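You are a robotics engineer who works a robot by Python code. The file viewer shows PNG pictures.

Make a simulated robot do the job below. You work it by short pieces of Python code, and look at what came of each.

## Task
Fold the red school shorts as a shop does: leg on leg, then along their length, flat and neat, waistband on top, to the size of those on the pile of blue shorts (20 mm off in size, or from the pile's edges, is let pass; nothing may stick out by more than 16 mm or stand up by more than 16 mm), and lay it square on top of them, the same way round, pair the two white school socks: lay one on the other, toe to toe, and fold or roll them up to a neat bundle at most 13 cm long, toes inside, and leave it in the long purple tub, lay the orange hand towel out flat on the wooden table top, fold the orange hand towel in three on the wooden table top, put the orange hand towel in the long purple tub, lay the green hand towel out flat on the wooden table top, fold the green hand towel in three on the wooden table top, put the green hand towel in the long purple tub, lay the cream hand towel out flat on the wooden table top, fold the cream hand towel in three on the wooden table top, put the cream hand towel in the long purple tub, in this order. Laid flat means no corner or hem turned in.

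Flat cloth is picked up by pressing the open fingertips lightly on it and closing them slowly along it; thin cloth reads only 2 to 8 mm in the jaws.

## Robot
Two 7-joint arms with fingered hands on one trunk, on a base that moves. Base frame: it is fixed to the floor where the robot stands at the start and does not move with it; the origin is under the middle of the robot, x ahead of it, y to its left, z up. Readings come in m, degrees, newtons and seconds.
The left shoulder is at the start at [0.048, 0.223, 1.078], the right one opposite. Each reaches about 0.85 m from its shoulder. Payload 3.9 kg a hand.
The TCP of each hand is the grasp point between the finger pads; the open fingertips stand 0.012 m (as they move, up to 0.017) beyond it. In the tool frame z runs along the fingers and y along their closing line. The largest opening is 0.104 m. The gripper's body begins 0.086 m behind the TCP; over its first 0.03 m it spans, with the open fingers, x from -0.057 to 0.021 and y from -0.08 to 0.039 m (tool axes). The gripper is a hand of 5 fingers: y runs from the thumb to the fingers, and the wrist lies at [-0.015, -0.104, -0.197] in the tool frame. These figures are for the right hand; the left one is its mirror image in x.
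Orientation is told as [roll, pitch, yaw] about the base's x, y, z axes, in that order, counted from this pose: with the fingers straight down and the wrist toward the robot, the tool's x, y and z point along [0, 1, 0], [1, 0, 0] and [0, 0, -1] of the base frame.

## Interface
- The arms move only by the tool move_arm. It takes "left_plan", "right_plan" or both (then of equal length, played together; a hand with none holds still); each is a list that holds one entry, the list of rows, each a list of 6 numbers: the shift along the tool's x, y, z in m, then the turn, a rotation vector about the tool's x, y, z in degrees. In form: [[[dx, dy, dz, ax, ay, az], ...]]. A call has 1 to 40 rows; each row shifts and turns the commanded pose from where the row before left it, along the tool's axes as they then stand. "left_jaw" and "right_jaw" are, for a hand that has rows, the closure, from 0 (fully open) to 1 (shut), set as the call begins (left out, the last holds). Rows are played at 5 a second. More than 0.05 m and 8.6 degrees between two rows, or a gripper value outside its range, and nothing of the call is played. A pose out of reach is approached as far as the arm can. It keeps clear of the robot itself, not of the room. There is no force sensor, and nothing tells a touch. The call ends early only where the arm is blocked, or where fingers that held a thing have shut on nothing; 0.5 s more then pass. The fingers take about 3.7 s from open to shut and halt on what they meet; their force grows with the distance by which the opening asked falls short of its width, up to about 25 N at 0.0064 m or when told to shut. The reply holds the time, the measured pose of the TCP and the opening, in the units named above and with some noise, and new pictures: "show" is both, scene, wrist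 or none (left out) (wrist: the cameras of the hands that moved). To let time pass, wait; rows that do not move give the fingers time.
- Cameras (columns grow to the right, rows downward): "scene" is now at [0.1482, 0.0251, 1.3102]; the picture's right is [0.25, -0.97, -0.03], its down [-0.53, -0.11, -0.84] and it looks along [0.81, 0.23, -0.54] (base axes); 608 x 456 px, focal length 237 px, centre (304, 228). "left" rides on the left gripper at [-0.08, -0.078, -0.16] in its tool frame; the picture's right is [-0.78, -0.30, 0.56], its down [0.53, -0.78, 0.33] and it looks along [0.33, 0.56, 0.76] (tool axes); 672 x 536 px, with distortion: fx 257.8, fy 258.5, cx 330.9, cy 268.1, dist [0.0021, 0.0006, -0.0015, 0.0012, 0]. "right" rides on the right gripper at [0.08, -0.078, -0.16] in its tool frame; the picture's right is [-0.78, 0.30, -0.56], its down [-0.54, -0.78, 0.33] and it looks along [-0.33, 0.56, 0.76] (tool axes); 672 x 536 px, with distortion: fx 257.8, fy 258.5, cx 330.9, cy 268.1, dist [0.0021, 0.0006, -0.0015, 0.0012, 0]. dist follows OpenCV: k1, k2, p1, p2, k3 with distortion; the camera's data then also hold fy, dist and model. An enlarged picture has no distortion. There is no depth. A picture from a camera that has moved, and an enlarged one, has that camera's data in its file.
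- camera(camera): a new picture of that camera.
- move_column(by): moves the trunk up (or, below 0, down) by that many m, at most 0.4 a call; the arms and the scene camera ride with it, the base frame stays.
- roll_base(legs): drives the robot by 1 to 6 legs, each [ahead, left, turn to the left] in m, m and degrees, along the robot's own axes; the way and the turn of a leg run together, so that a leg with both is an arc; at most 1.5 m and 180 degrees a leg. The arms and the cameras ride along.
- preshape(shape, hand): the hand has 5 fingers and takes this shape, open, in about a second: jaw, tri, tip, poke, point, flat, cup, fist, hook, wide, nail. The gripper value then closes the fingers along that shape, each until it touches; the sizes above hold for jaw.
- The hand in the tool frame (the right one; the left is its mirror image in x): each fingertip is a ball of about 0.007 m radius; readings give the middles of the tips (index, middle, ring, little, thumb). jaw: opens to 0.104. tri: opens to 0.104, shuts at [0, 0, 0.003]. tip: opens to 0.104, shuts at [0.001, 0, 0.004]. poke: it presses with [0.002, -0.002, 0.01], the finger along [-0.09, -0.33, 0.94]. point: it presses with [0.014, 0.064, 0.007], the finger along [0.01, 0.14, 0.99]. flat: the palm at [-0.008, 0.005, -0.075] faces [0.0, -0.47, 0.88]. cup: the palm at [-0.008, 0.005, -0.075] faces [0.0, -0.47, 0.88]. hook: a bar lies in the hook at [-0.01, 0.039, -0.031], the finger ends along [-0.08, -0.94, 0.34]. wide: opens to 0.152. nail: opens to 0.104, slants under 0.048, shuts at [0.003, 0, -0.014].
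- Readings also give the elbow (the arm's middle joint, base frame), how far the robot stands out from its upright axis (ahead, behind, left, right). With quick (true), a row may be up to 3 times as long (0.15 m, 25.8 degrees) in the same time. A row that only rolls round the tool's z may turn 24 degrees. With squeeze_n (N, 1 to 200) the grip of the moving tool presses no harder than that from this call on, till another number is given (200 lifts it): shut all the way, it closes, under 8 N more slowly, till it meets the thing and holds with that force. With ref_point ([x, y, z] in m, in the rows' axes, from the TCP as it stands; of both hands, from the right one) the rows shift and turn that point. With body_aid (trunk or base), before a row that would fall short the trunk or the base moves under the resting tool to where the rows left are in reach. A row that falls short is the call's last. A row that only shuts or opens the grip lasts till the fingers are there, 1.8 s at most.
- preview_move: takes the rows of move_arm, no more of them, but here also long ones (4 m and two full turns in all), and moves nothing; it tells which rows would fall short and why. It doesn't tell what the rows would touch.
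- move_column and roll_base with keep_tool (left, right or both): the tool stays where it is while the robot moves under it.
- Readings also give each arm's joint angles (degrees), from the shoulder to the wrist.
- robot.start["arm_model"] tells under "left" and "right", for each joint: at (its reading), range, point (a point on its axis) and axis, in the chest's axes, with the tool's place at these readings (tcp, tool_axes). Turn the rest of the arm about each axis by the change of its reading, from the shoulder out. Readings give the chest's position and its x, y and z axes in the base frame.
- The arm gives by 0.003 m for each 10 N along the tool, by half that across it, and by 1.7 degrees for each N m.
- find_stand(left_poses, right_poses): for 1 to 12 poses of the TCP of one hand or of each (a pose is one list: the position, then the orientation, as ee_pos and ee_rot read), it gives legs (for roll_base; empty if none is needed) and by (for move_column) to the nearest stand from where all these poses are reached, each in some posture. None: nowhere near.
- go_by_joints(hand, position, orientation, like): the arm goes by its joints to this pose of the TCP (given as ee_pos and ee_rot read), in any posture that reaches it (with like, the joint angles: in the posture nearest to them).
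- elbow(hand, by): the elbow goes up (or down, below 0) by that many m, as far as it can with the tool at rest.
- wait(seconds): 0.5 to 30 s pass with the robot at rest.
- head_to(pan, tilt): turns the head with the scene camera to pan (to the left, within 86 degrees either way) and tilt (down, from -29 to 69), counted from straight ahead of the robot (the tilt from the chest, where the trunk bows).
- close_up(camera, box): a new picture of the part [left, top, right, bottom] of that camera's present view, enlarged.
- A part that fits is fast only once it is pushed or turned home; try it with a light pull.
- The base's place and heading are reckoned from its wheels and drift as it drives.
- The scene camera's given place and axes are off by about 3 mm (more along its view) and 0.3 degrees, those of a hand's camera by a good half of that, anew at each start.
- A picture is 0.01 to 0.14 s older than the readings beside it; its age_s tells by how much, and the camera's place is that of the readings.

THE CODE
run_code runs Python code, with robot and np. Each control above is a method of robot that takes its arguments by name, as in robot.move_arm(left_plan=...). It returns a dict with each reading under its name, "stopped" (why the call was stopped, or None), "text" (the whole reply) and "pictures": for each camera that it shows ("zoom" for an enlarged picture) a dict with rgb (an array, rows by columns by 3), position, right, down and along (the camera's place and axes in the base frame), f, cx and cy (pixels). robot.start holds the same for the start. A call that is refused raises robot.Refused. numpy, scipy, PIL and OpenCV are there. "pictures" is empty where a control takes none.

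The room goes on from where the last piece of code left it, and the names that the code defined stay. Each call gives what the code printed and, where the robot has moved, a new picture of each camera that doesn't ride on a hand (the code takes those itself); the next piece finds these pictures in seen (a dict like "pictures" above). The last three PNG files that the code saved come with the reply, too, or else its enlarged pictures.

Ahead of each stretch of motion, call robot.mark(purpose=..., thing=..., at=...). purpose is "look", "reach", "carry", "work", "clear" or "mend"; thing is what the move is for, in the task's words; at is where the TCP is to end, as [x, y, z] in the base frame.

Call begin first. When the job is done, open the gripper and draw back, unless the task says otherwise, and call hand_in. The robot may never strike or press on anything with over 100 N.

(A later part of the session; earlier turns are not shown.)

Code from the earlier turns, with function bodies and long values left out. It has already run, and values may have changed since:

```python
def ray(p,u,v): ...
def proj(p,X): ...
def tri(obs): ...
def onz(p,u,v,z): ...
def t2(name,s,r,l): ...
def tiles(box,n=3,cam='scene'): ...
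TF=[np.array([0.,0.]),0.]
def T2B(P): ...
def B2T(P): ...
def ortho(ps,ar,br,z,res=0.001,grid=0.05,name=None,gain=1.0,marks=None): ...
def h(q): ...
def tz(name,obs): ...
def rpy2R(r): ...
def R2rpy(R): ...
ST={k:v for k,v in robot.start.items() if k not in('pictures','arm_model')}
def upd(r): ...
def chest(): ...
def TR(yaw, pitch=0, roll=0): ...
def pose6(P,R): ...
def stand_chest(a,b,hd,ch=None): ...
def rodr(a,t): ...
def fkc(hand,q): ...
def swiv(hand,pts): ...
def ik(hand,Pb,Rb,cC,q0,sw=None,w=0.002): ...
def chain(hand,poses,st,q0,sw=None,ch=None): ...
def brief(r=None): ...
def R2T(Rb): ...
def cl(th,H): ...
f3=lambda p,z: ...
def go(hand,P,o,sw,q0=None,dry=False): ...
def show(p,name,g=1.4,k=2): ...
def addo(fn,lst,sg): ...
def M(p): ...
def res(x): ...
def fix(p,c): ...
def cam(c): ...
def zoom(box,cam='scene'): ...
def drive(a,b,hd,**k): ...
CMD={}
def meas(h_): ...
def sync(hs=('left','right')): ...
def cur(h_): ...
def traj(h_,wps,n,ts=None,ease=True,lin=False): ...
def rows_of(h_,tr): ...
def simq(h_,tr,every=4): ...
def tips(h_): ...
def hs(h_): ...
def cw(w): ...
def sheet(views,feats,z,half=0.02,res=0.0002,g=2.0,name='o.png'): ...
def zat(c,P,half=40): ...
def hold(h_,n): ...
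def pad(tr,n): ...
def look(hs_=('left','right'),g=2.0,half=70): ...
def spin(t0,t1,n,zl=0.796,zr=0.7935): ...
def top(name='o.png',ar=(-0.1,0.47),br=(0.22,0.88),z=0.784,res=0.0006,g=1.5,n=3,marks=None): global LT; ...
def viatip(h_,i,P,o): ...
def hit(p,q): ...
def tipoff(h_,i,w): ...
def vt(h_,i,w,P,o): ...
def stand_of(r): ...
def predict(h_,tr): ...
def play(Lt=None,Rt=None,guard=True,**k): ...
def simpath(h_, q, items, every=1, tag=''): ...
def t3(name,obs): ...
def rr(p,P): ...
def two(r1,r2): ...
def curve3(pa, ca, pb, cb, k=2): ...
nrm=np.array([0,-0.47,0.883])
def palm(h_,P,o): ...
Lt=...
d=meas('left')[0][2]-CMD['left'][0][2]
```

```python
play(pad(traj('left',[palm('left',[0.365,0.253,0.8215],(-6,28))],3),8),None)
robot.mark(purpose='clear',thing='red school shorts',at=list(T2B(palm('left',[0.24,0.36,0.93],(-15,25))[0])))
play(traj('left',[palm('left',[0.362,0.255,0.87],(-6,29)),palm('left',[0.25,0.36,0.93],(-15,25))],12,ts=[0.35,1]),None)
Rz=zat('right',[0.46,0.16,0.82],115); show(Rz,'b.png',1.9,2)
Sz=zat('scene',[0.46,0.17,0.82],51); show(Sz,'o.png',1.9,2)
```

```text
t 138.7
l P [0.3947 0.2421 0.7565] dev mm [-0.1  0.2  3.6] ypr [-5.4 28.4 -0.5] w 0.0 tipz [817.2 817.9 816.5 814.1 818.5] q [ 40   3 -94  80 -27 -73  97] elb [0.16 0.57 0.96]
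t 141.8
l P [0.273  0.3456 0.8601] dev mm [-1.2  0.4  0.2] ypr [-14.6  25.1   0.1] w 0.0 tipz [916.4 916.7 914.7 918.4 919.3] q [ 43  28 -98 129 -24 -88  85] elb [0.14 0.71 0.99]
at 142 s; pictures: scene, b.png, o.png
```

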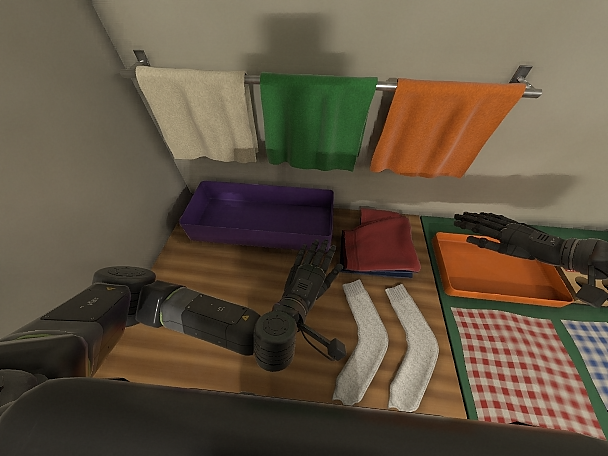

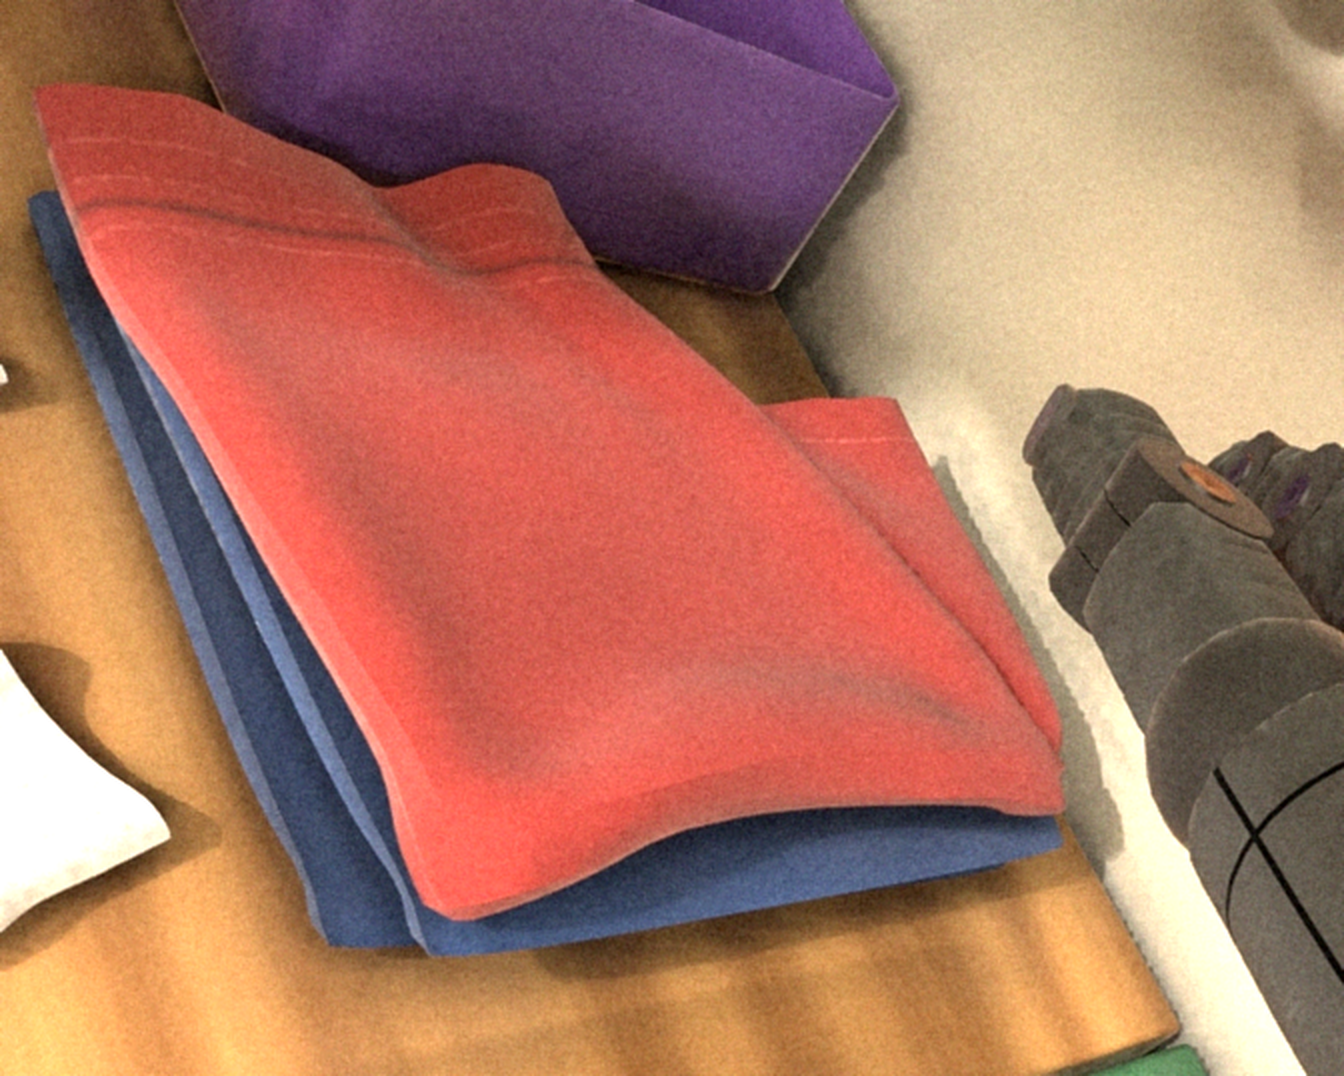

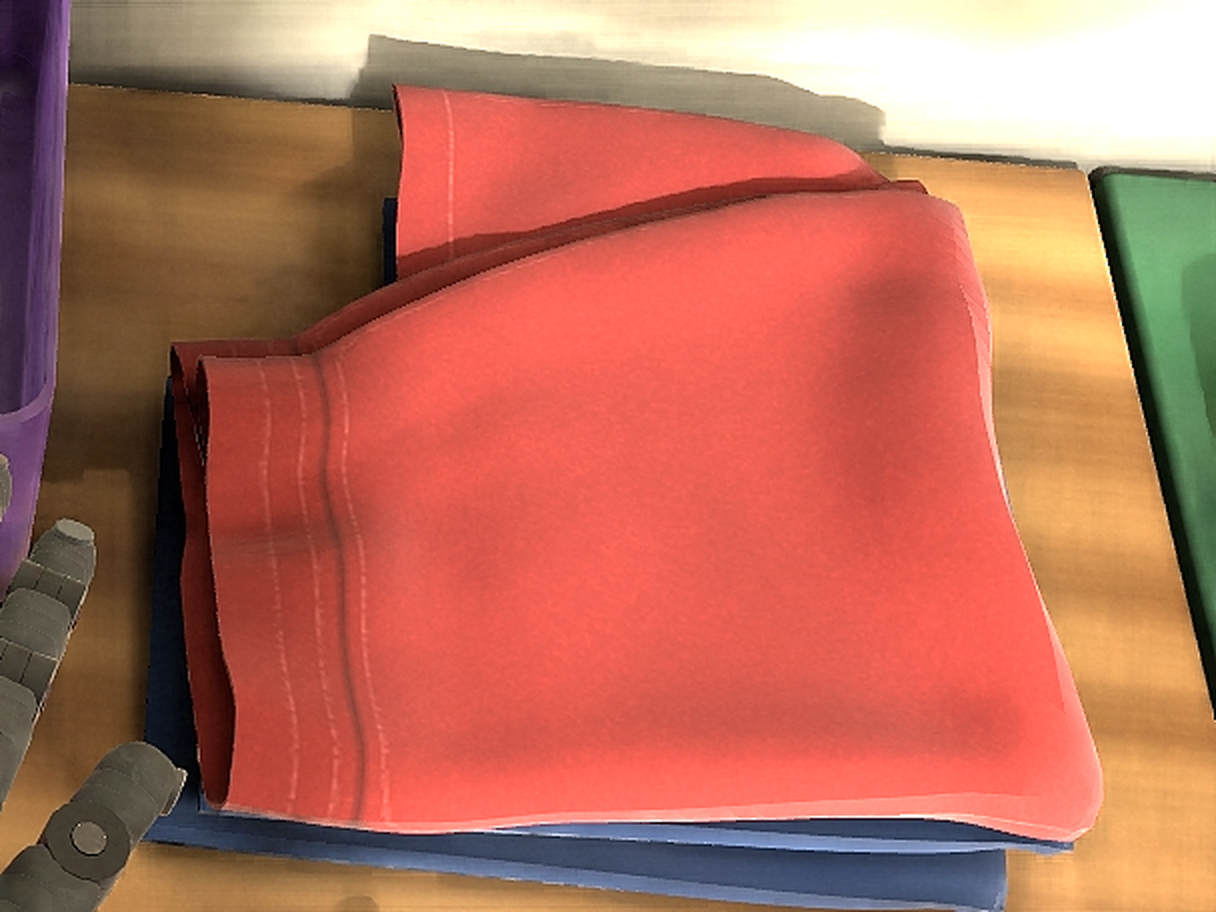

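```python
robot.mark(purpose='work',thing='red school shorts',at=list(T2B(palm('right',[0.425,0.072,0.823],(3,28))[0])))
Rt=traj('right',[palm('right',[0.385,0.04,0.915],(15,26)),palm('right',[0.425,0.072,0.865],(3,28)),palm('right',[0.425,0.072,0.828],(3,28))],15,ts=[0.5,0.78,1])
print([np.round(x[0]).astype(int) for x in predict('right',Rt)[::4]])
play(None,Rt)
d=meas('right')[0][2]-CMD['right'][0][2]
play(None,pad(traj('right',[palm('right',[0.425,0.072,0.828-max(0.001,0.0065-1.5*max(d,0))],(3,28))],2),7))
show(cam('left'),'a.png',1.7,1.5)
```

```text
[array([ 32,  93, -57, 106, 141, -23, -69]), array([-12,  74, -13, 114,  49, -14,  17]), array([ -6,  33,  -9, 109,  11, -33,  22]), array([ -3,  22,  -8,  99,   1, -28,  22])]
t 146.7
r P [0.4556 0.0818 0.7615] dev mm [0.3 0.2 2.1] ypr [ 2.8 28.1 -0.1] w 0.0 tipz [821.5 822.7 822.2 822.9 822.5] q [ -3  23 -10  96  -2 -26  26] elb [-0.02 -0.01  0.91]
t 148.5
r P [0.4559 0.0815 0.76  ] dev mm [ 0.5 -0.1  4. ] ypr [ 2.7 28.2  0.1] w 0.0959 tipz [820.2 819.7 820.8 821.3 821.8] q [ -3  23 -10  96  -2 -26  26] elb [-0.02 -0.01  0.91]
at 149 s; pictures: scene, a.png
```

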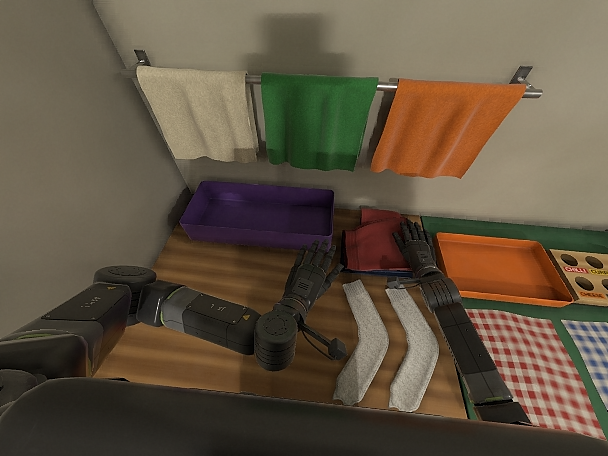

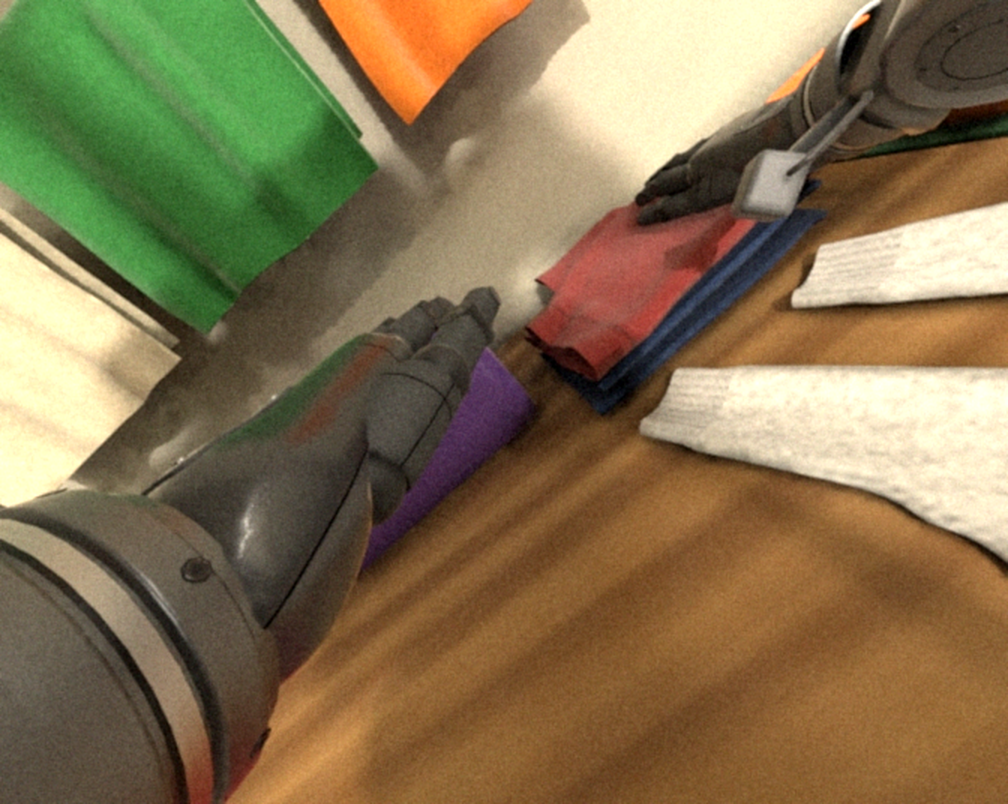

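```python
robot.mark(purpose='clear',thing='red school shorts',at=list(T2B([0.37,-0.02,0.93])))
play(None,traj('right',[palm('right',[0.42,0.07,0.88],(4,27)),([0.40,-0.01,0.92],(25,10))],13,ts=[0.35,1]))
upd(robot.preshape(shape='jaw',hand='right'))
Rz=zat('right',[0.46,0.16,0.82],135); show(Rz,'b.png',1.9,2)
Sz=zat('scene',[0.46,0.17,0.82],51); show(Sz,'o.png',1.9,2)
Lz=zat('left',[0.45,0.17,0.82],75); show(Lz,'a.png',1.9,2)
```

```text
t 152.8
r P [ 0.4002 -0.0096  0.9193] dev mm [ 0.2  0.4 -0.7] ypr [24.9 10.  -0.4] w 0.0 tipz [953.4 949.5 953.4 962.1 968.7] q [  2  75 -12 112  69 -39   3] elb [ 0.   -0.2   1.13]
at 154 s; pictures: scene, b.png, o.png, a.png
```

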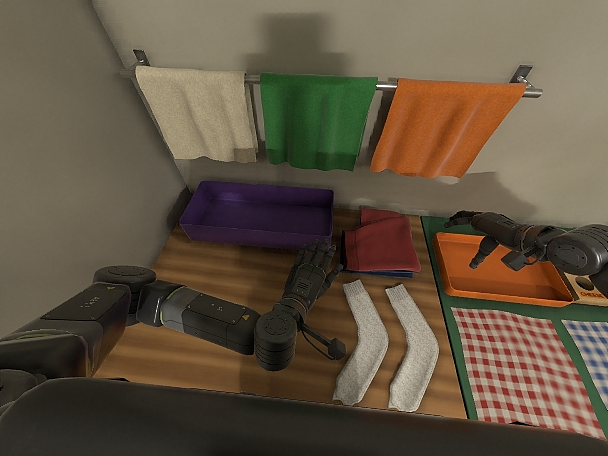

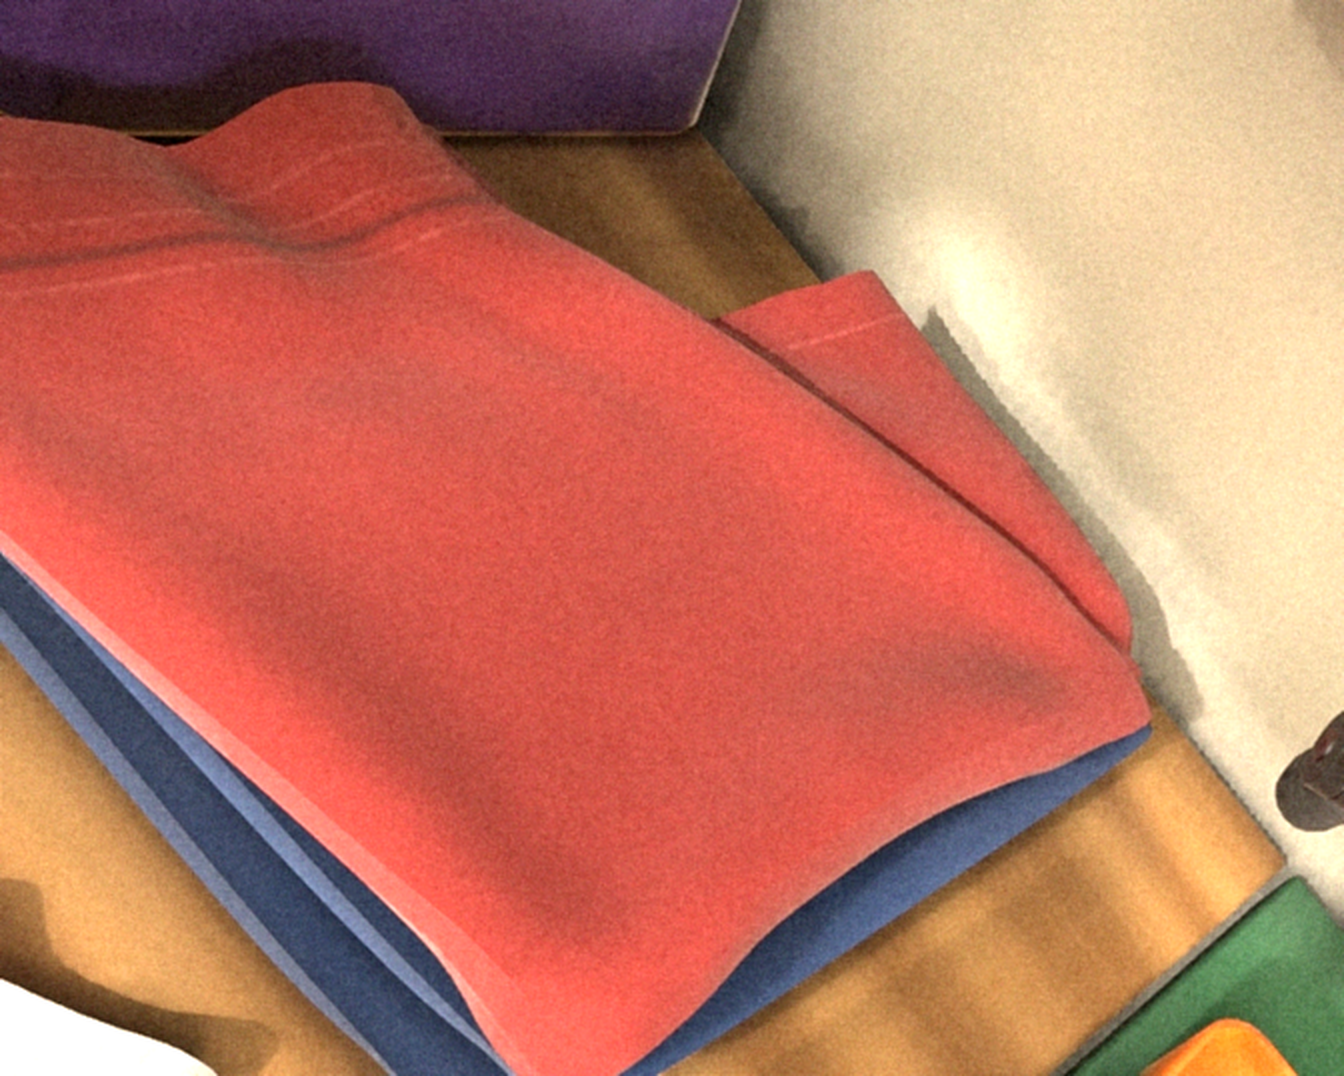

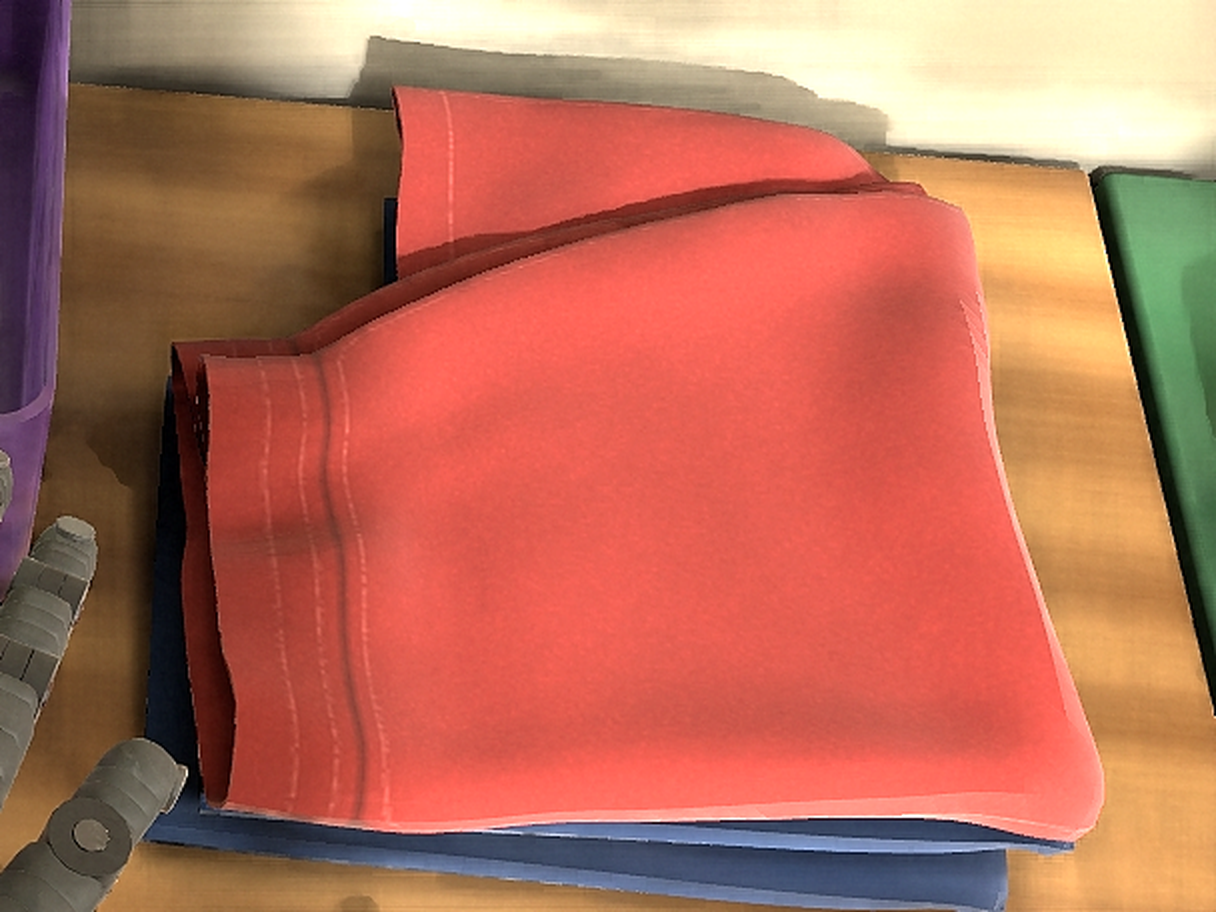

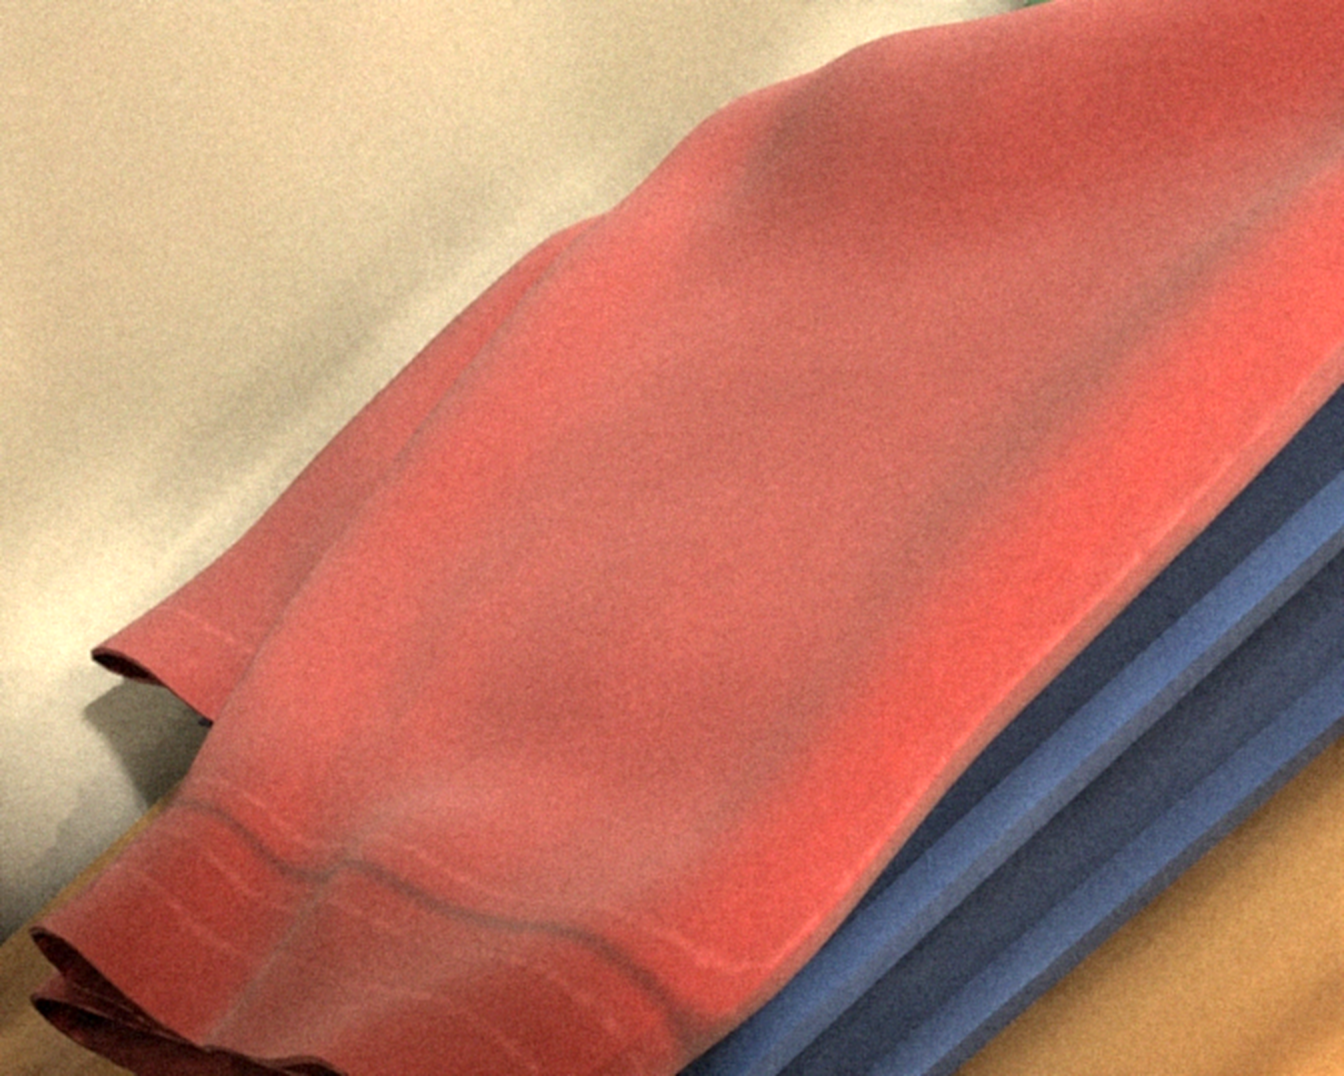

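```python
print('top edge'); curve3(Rz,[(10,117),(100,126),(168,148),(220,126),(290,90),(340,82),(390,90)],Sz,[(203,356),(208,370),(210,420),(207,480),(208,540),(215,600),(226,660),(235,720),(234,770),(225,803)])
print('seam'); curve3(Rz,[(10,267),(120,250),(230,236),(310,248),(380,226),(450,201)],Sz,[(316,354),(328,400),(326,470),(330,510),(341,560),(343,620),(350,680),(360,730),(363,780),(358,820)])
print('seam L'); curve3(Lz,[(210,808),(260,845),(305,878),(360,866),(450,911),(540,930),(600,945),(660,992),(700,1035)],Sz,[(316,354),(328,400),(326,470),(330,510),(341,560),(343,620),(350,680),(360,730),(363,780),(358,820)])
tz('hem corner',[(Rz,(872,271)),(Sz,(394,87)),(Lz,(92,654))]); tz('wb far top',[(Sz,(201,357)),(Lz,(32,932))]); tz('wb far low',[(Sz,(173,343)),(Lz,(32,997))])
print('fold sil'); curve3(Lz,[(880,38),(960,20),(1040,3)],Rz,[(600,1000),(680,930),(760,850),(850,790),(950,740),(1050,710),(1130,700)])
top(ar=(0.30,0.65),br=(0.0,0.40),z=0.824,res=0.0004,n=5,g=1.8,marks=[(0.354,0.271),(0.371,0.061),(0.5,0.276),(0.576,0.2185),(0.577,0.069)]);
```

```text
top edge
   [0.3929 0.2693 0.8288] 0.6
   [0.4077 0.2709 0.8258] 0.7
   [0.4198 0.2714 0.8202] 0.7
   [0.4297 0.2726 0.8248] 0.4
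   [0.443  0.2736 0.8334] 0.1
   [0.453  0.2739 0.8356] 0.4
   [0.4642 0.2743 0.8338] 0.4
seam
   [0.3762 0.2366 0.8278] 0.4
   [0.3938 0.2387 0.8284] 0.7
   [0.4126 0.2397 0.8298] 0.3
   [0.4288 0.241  0.8244] 0.4
   [0.4438 0.243  0.8276] 0.3
   [0.4583 0.2434 0.8336] 0.5
seam L
   [0.472  0.2447 0.829 ] 0.3
   [0.4751 0.2414 0.817 ] 0.2
   [0.4716 0.2394 0.8088] 0.2
   [0.4244 0.2409 0.8266] 0.4
   [0.41   0.2375 0.8192] 0.2
   [0.3809 0.2365 0.8242] 0.2
   [0.3705 0.2343 0.823 ] 0.3
   [0.3677 0.2323 0.814 ] 0.3
   [0.3712 0.2301 0.803 ] 0.3
hem corner [0.5766 0.2252 0.8259] [0.0029, 0.002, 0.0027]
wb far top [0.4672 0.2779 0.8357] [0.0013, 0.0013]
wb far low [0.4821 0.2837 0.8211] [0.0013, 0.0013]
fold sil
   [0.5058 0.0792 0.837 ] 0.6
   [0.4811 0.0817 0.8392] 0.8
   [0.4613 0.0825 0.8402] 0.5
at 154 s; pictures: o.png
```

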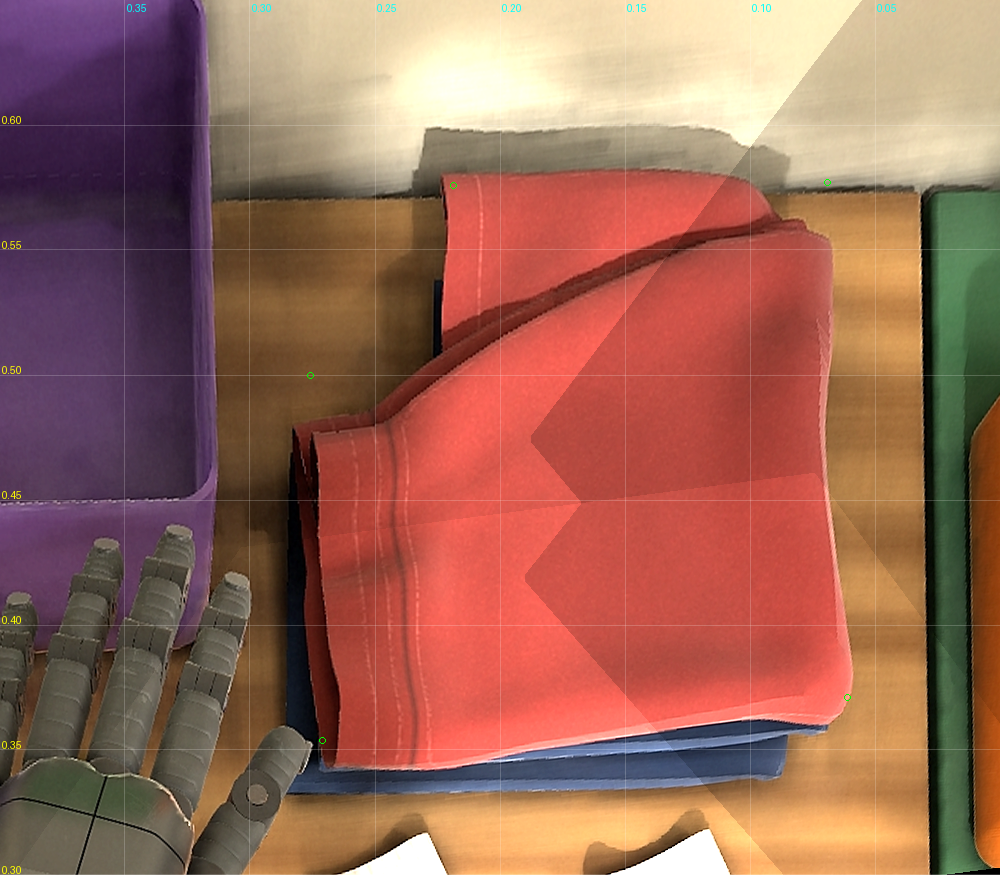

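```python
robot.mark(purpose='reach',thing='white school socks',at=list(T2B([0.085,0.12,0.80])))
upd(robot.preshape(shape='jaw',hand='left'))
def drive2(pts,**k):
    x,y,h0=ST['robot x, y, heading']; legs=[]
    for a,b,hd in pts:
        d=T2B([a,b])-np.array([x,y]); dh=hd+TF[1]-h0; t=np.radians(dh); c_,s_=np.cos(np.radians(h0)),np.sin(np.radians(h0)); dl=np.array([c_*d[0]+s_*d[1],-s_*d[0]+c_*d[1]])
        if abs(t)>1e-3: dl=np.linalg.solve(np.array([[np.sin(t),-(1-np.cos(t))],[1-np.cos(t),np.sin(t)]])/t,dl)
        legs.append([float(dl[0]),float(dl[1]),float(dh)]); x,y=T2B([a,b]); h0+=dh
    r=robot.roll_base(legs=legs,**k); brief(r); sync()
    if r['stopped']: raise RuntimeError(r['stopped'])
drive2([(-0.26,0.235,0)])
top(ar=(-0.03,0.42),br=(-0.05,0.40),z=0.785,res=0.0005,n=4,g=1.2)
ortho(cam('right'),(-0.03,0.42),(-0.05,0.40),0.785,res=0.0005,name='a.png');
```

```text
stopped: None t 157.1
l P [0.0651 0.2297 0.8601] ypr [-17.   25.    0.1] w 0.0968 q [ 43  28 -99 129 -24 -87  85] elb [-0.049  0.596  0.993]
r P [ 0.1791 -0.1306  0.9188] ypr [22.8  9.9 -0.3] w 0.0964 q [  2  75 -12 112  69 -39   3] elb [-0.223 -0.303  1.126]
base [-0.2584  0.2337] 0.2 chest [-0.286   0.2326  1.2159] pitch 0.8 out [0.51, 0.35, 0.42, 0.61] [-0.33, 0.061]
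at 158 s; pictures: scene, o.png, a.png
```

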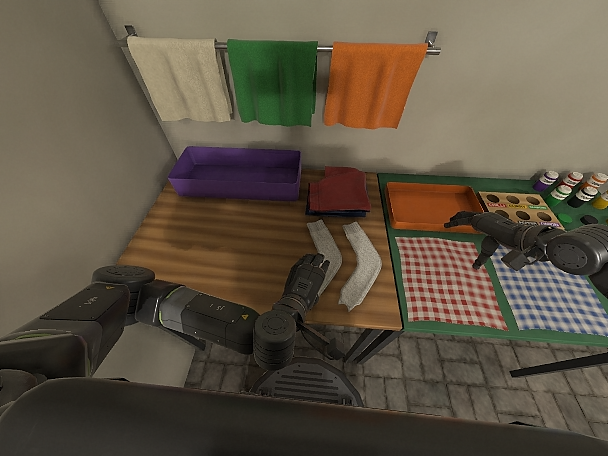

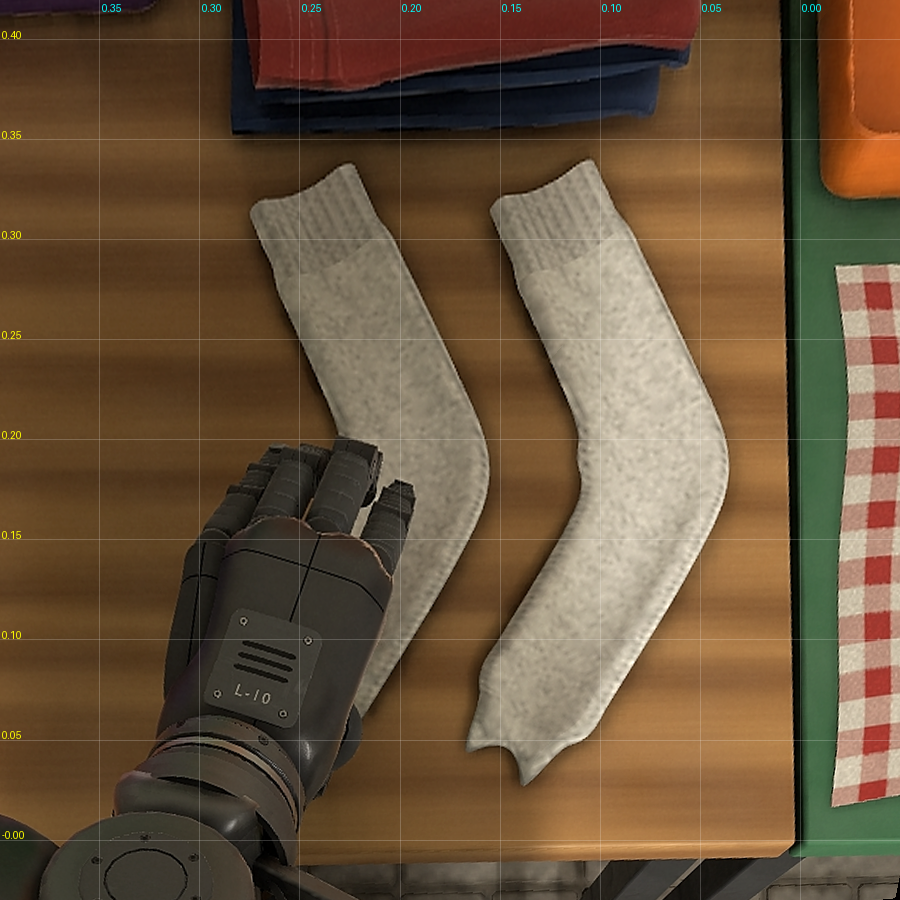

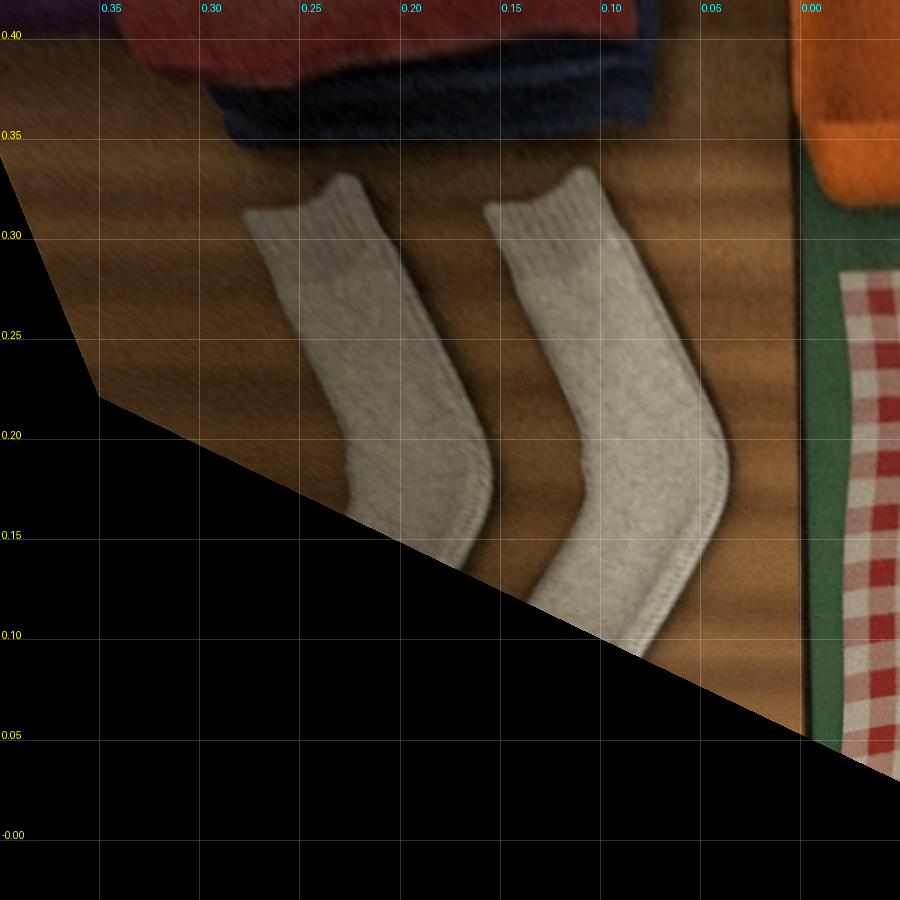

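```python
p=cam('scene'); show(p,'a.png')
```

```text
at 160 s; pictures: a.png
```

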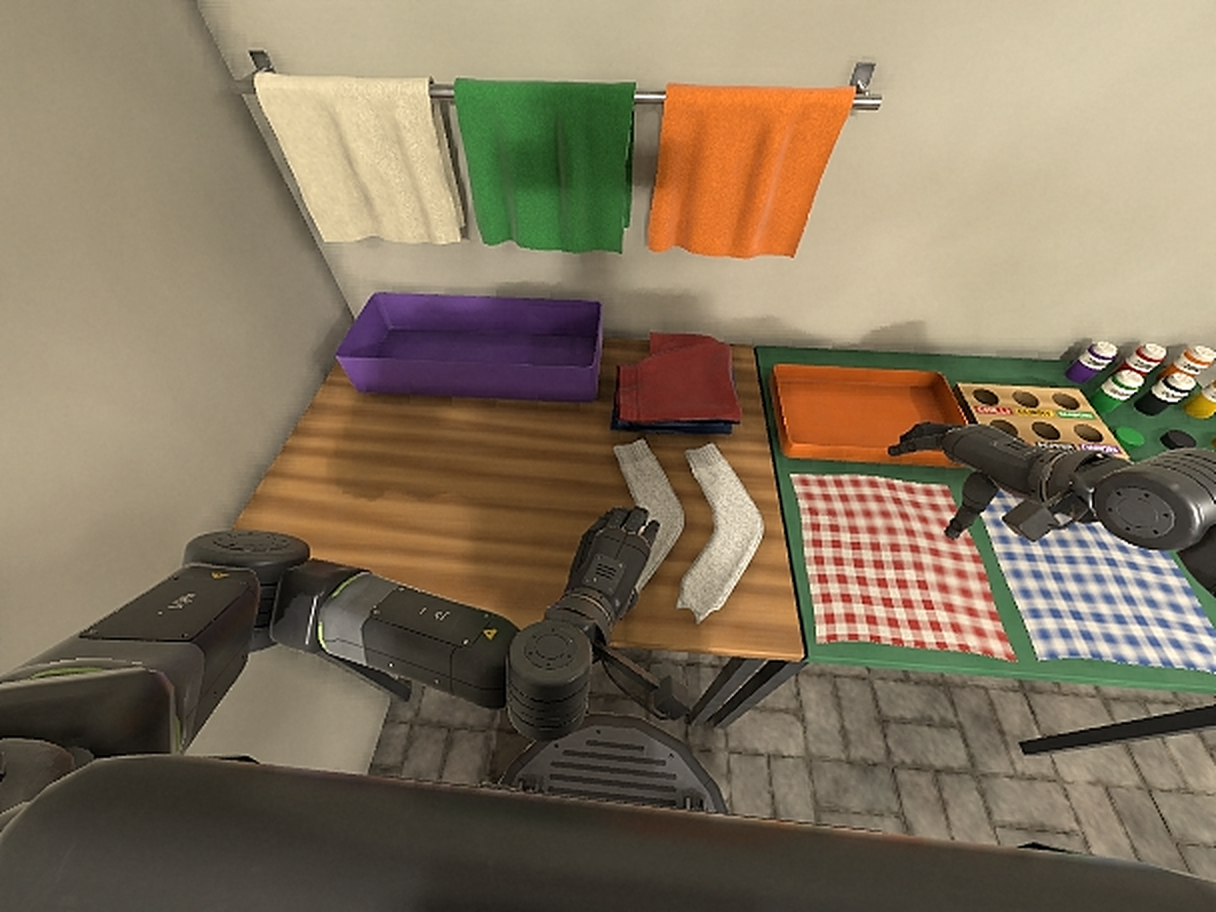

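```python
top('o.png',ar=(-0.03,0.42),br=(-0.02,0.38),z=0.786,res=0.0005,g=1.2)
brief()
```

```text
l P [0.0651 0.2297 0.8601] ypr [-17.   25.    0.1] w 0.0968 q [ 43  28 -99 129 -24 -87  85] elb [-0.049  0.596  0.993]
r P [ 0.1791 -0.1306  0.9188] ypr [22.8  9.9 -0.3] w 0.0964 q [  2  75 -12 112  69 -39   3] elb [-0.223 -0.303  1.126]
base [-0.2584  0.2337] 0.2 chest [-0.286   0.2326  1.2159] pitch 0.8 out [0.51, 0.35, 0.42, 0.61] [-0.33, 0.061]
at 162 s; pictures: o.png
```

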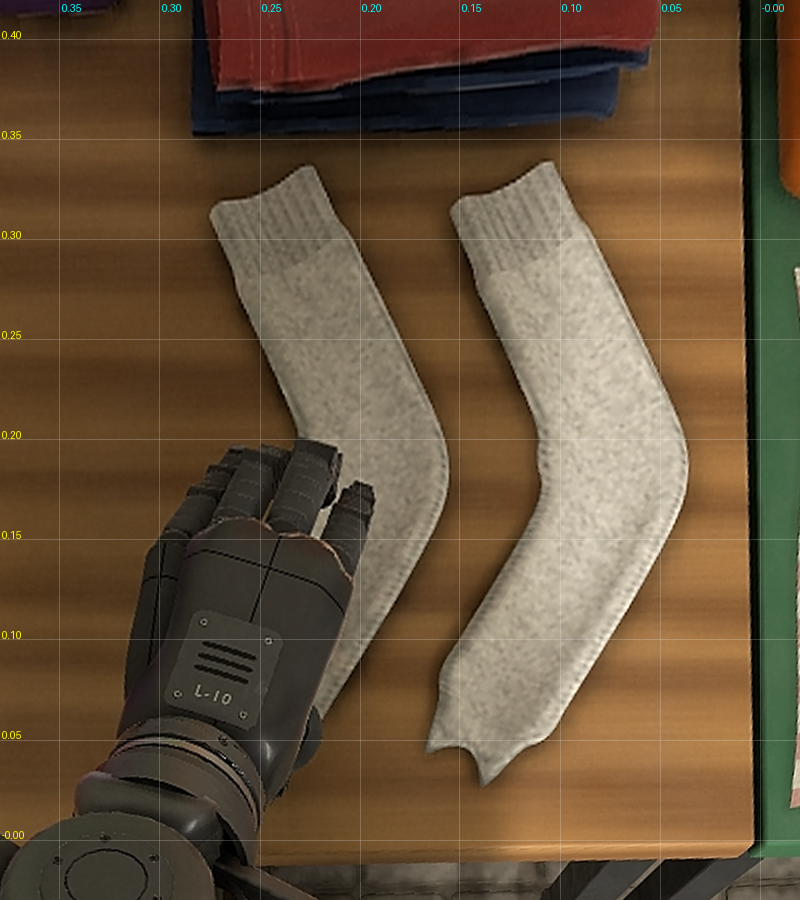

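```python
def u2(d): return np.array([np.cos(np.radians(d)),np.sin(np.radians(d))])
def P3(p,z): return np.array([p[0],p[1],z])
yl,yr=-30,23
thL=np.array([0.07,0.1315])+u2(yl)*(-0.011)      # left thumb
L0=thL+u2(yl)*0.033-u2(yl+90)*0.004; L1=L0+u2(yl)*0.024
fR=np.array([0.323,0.129])-u2(yr)*0.015
R0_=fR-u2(yr)*0.032+u2(yr+90)*0.005; R1_=R0_-u2(yr)*0.024
print(L0,L1,R0_,R1_,np.linalg.norm(L1-R1_))
sh=np.array([-0.001,0.120])
Lt=traj('left',[(P3(L0,0.825),(yl,0,0)),(P3(L0,0.792),None),(P3(L1,0.792),None),(P3(L1,0.86),None),(P3(L1+sh,0.86),None),(P3(L1+sh,0.795),None)],30,ts=[.3,.4,.55,.7,.85,1],ease=False,lin=True)
Rt=traj('right',[(P3(R0_,0.825),(yr,0,0)),(P3(R0_,0.792),None),(P3(R1_,0.792),None),(P3(R1_,0.86),None),(P3(R1_+sh,0.86),None),(P3(R1_+sh,0.795),None)],30,ts=[.3,.4,.55,.7,.85,1],ease=False,lin=True)
play(Lt,Rt,dry=True)
for h_,t in(('left',Lt),('right',Rt)):
    pr=predict(h_,t)
    for i in(8,16,29): print(h_,np.round(pr[i][0]),np.round(pr[i][2][3],3),np.round(pr[i][2][5],3))
```

```text
[0.0871 0.117 ] [0.1078 0.105 ] [0.2778 0.1152] [0.2557 0.1059] 0.1478556312744801
left max step 0.027 m 3.1 deg
right max step 0.031 m 1.1 deg
every row is in reach
  l 3 [ 48  20 -94 121  -4 -83  78] e 0.000 elb [-0.02  0.55  1.  ] wr [-0.06  0.25  1.01]
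  l 7 [ 52  11 -90 108  14 -79  69] e 0.000 elb [0.   0.5  1.01] wr [-0.01  0.2   1.02]
  l 11 [ 50   9 -91 100  15 -74  67] e 0.000 elb [0.   0.48 1.  ] wr [0.   0.18 0.99]
  l 15 [ 51   7 -91  96  17 -71  65] e 0.000 elb [0.01 0.47 1.01] wr [0.02 0.17 0.99]
  l 19 [ 55   6 -87 101  22 -78  64] e 0.000 elb [0.02 0.47 1.03] wr [0.02 0.17 1.04]
  l 23 [ 56  21 -86 115  24 -78  63] e 0.000 elb [0.01 0.55 1.04] wr [0.02 0.25 1.06]
  l 27 [ 53  28 -87 115  21 -71  62] e 0.000 elb [-0.01  0.59  1.03] wr [0.02 0.29 1.02]
  l 29 [ 50  27 -89 112  18 -67  62] e 0.000 elb [-0.02  0.59  1.02] wr [0.02 0.29 0.99]
  r 3 [ 23  49 -29 108  46 -59  12] e 0.000 elb [-0.14 -0.23  1.02] wr [ 0.12 -0.08  1.06]
  r 7 [ 34  29 -39  94  33 -66  15] e 0.000 elb [-0.07 -0.14  0.98] wr [0.17 0.03 1.03]
  r 11 [ 34  23 -42  85  29 -61  15] e 0.000 elb [-0.06 -0.11  0.97] wr [0.19 0.06 0.99]
  r 15 [ 31  26 -42  90  29 -62  16] e 0.000 elb [-0.08 -0.12  0.96] wr [0.17 0.05 0.99]
  r 19 [ 34  28 -40  97  31 -70  18] e 0.000 elb [-0.07 -0.13  0.98] wr [0.17 0.05 1.04]
  r 23 [ 38  18 -45  95  24 -75  24] e 0.000 elb [-0.04 -0.08  0.97] wr [0.16 0.13 1.06]
  r 27 [ 37  12 -48  88  19 -71  26] e 0.000 elb [-0.04 -0.04  0.96] wr [0.16 0.17 1.02]
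  r 29 [ 36  12 -49  84  18 -66  26] e 0.000 elb [-0.05 -0.04  0.96] wr [0.16 0.17 0.99]
left [ 53.   9. -89. 104.  18. -78.  66.] [0.01  0.485 1.014] [0.004 0.182 1.022]
left [ 52.   6. -90.  96.  18. -72.  65.] [0.008 0.473 1.01 ] [0.025 0.17  0.997]
left [ 50.  27. -89. 112.  18. -67.  62.] [-0.02   0.589  1.021] [0.024 0.29  0.992]
right [ 36.  24. -41.  89.  31. -66.  16.] [-0.056 -0.113  0.976] [0.188 0.061 1.022]
right [ 32.  27. -42.  92.  29. -63.  17.] [-0.079 -0.125  0.966] [0.165 0.051 0.997]
right [ 36.  12. -49.  84.  18. -66.  26.] [-0.048 -0.042  0.957] [0.165 0.171 0.992]
at 164 s; pictures: scene
```

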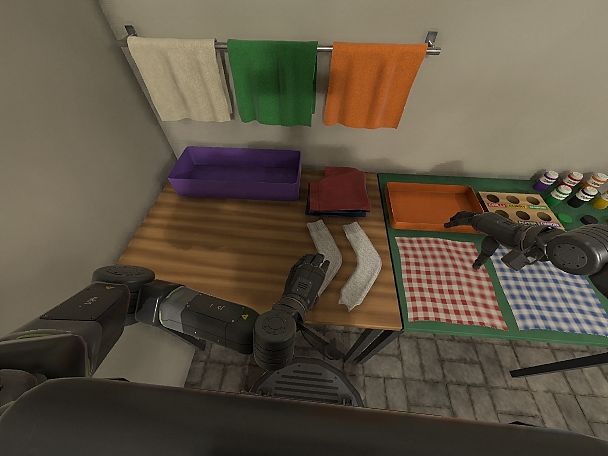

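```python
robot.mark(purpose='reach',thing='white school sock',at=list(map(float,T2B(P3(L0,0.793)))))
Lt=traj('left',[(P3(L0,0.825),(yl,0,0)),(P3(L0,0.7935),None)],12,ts=[.7,1])
Rt=traj('right',[(P3(R0_,0.825),(yr,0,0)),(P3(R0_,0.7935),None)],12,ts=[.7,1])
play(Lt,Rt,lj=cw(0.05),rj=cw(0.05))
print(tips('left'));print(tips('right'))
look(half=90,g=1.5)
```

```text
t 168.5
l P [0.0867 0.1167 0.7939] dev mm [-0.4 -0.4  0.4] ypr [-30.1   0.1   0. ] w 0.049 tipz [782.8 782.7 786.8 799.8 783.6] q [ 49   8 -91 101  15 -74  66] elb [-0.    0.49  1.  ]
r P [0.2779 0.1151 0.7935] dev mm [ 0.1 -0.2 -0. ] ypr [22.8 -0.   0.3] w 0.0495 tipz [782.8 783.  786.3 798.3 784.3] q [ 34  24 -43  86  30 -61  16] elb [-0.06 -0.11  0.97]
[[0.1109 0.0955 0.7898]
 [0.12   0.11   0.7897]
 [0.1289 0.1248 0.7938]
 [0.1373 0.1353 0.8068]
 [0.0584 0.1325 0.7906]]
[[0.305  0.133  0.7898]
 [0.3119 0.1166 0.79  ]
 [0.3198 0.1015 0.7933]
 [0.3264 0.0897 0.8053]
 [0.2474 0.1027 0.7913]]
at 169 s; pictures: scene, a.png
```

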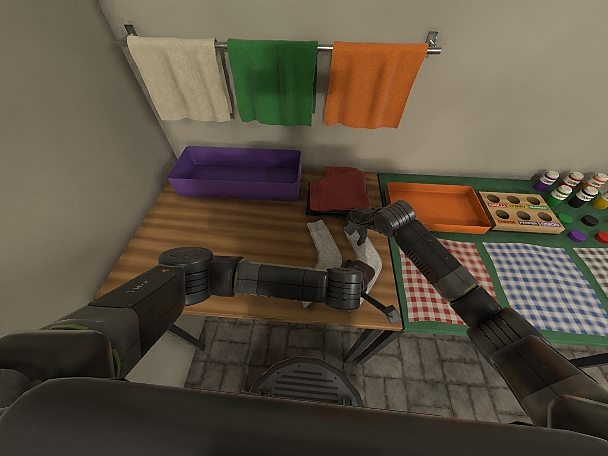

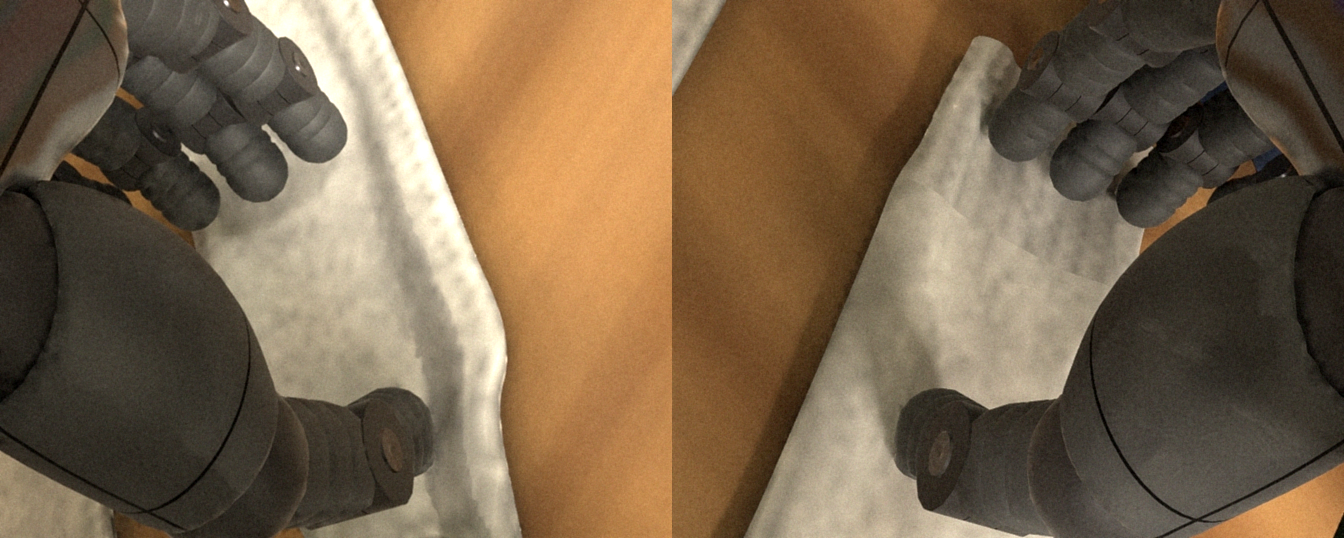

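```python
robot.mark(purpose='reach',thing='white school sock',at=list(map(float,T2B(P3(L1,0.791)))))
Lt=traj('left',[(P3(L0+(L1-L0)*0.1,0.791),None),(P3(L1,0.791),None)],10,ts=[.1,1],ease=False,lin=True)
Rt=traj('right',[(P3(R0_+(R1_-R0_)*0.1,0.791),None),(P3(R1_,0.791),None)],10,ts=[.1,1],ease=False,lin=True)
play(pad(Lt,12),pad(Rt,12),lj=1,rj=1)
look(half=130,g=1.5)
```

```text
t 171.4
l P [0.1066 0.1039 0.7936] dev mm [-1.2 -1.2  2.6] ypr [-30.    0.1  -0.1] w 0.0 tipz [781.  783.1 786.8 797.9 780.4] q [ 51   6 -90  95  17 -72  65] elb [0.01 0.47 1.01]
r P [0.2562 0.1055 0.7945] dev mm [ 0.5 -0.4  3.5] ypr [22.7  0.2  0.2] w 0.0 tipz [782.1 781.7 787.5 799.4 782.3] q [ 31  27 -42  91  29 -62  17] elb [-0.08 -0.12  0.97]
at 171 s; pictures: scene, a.png
```

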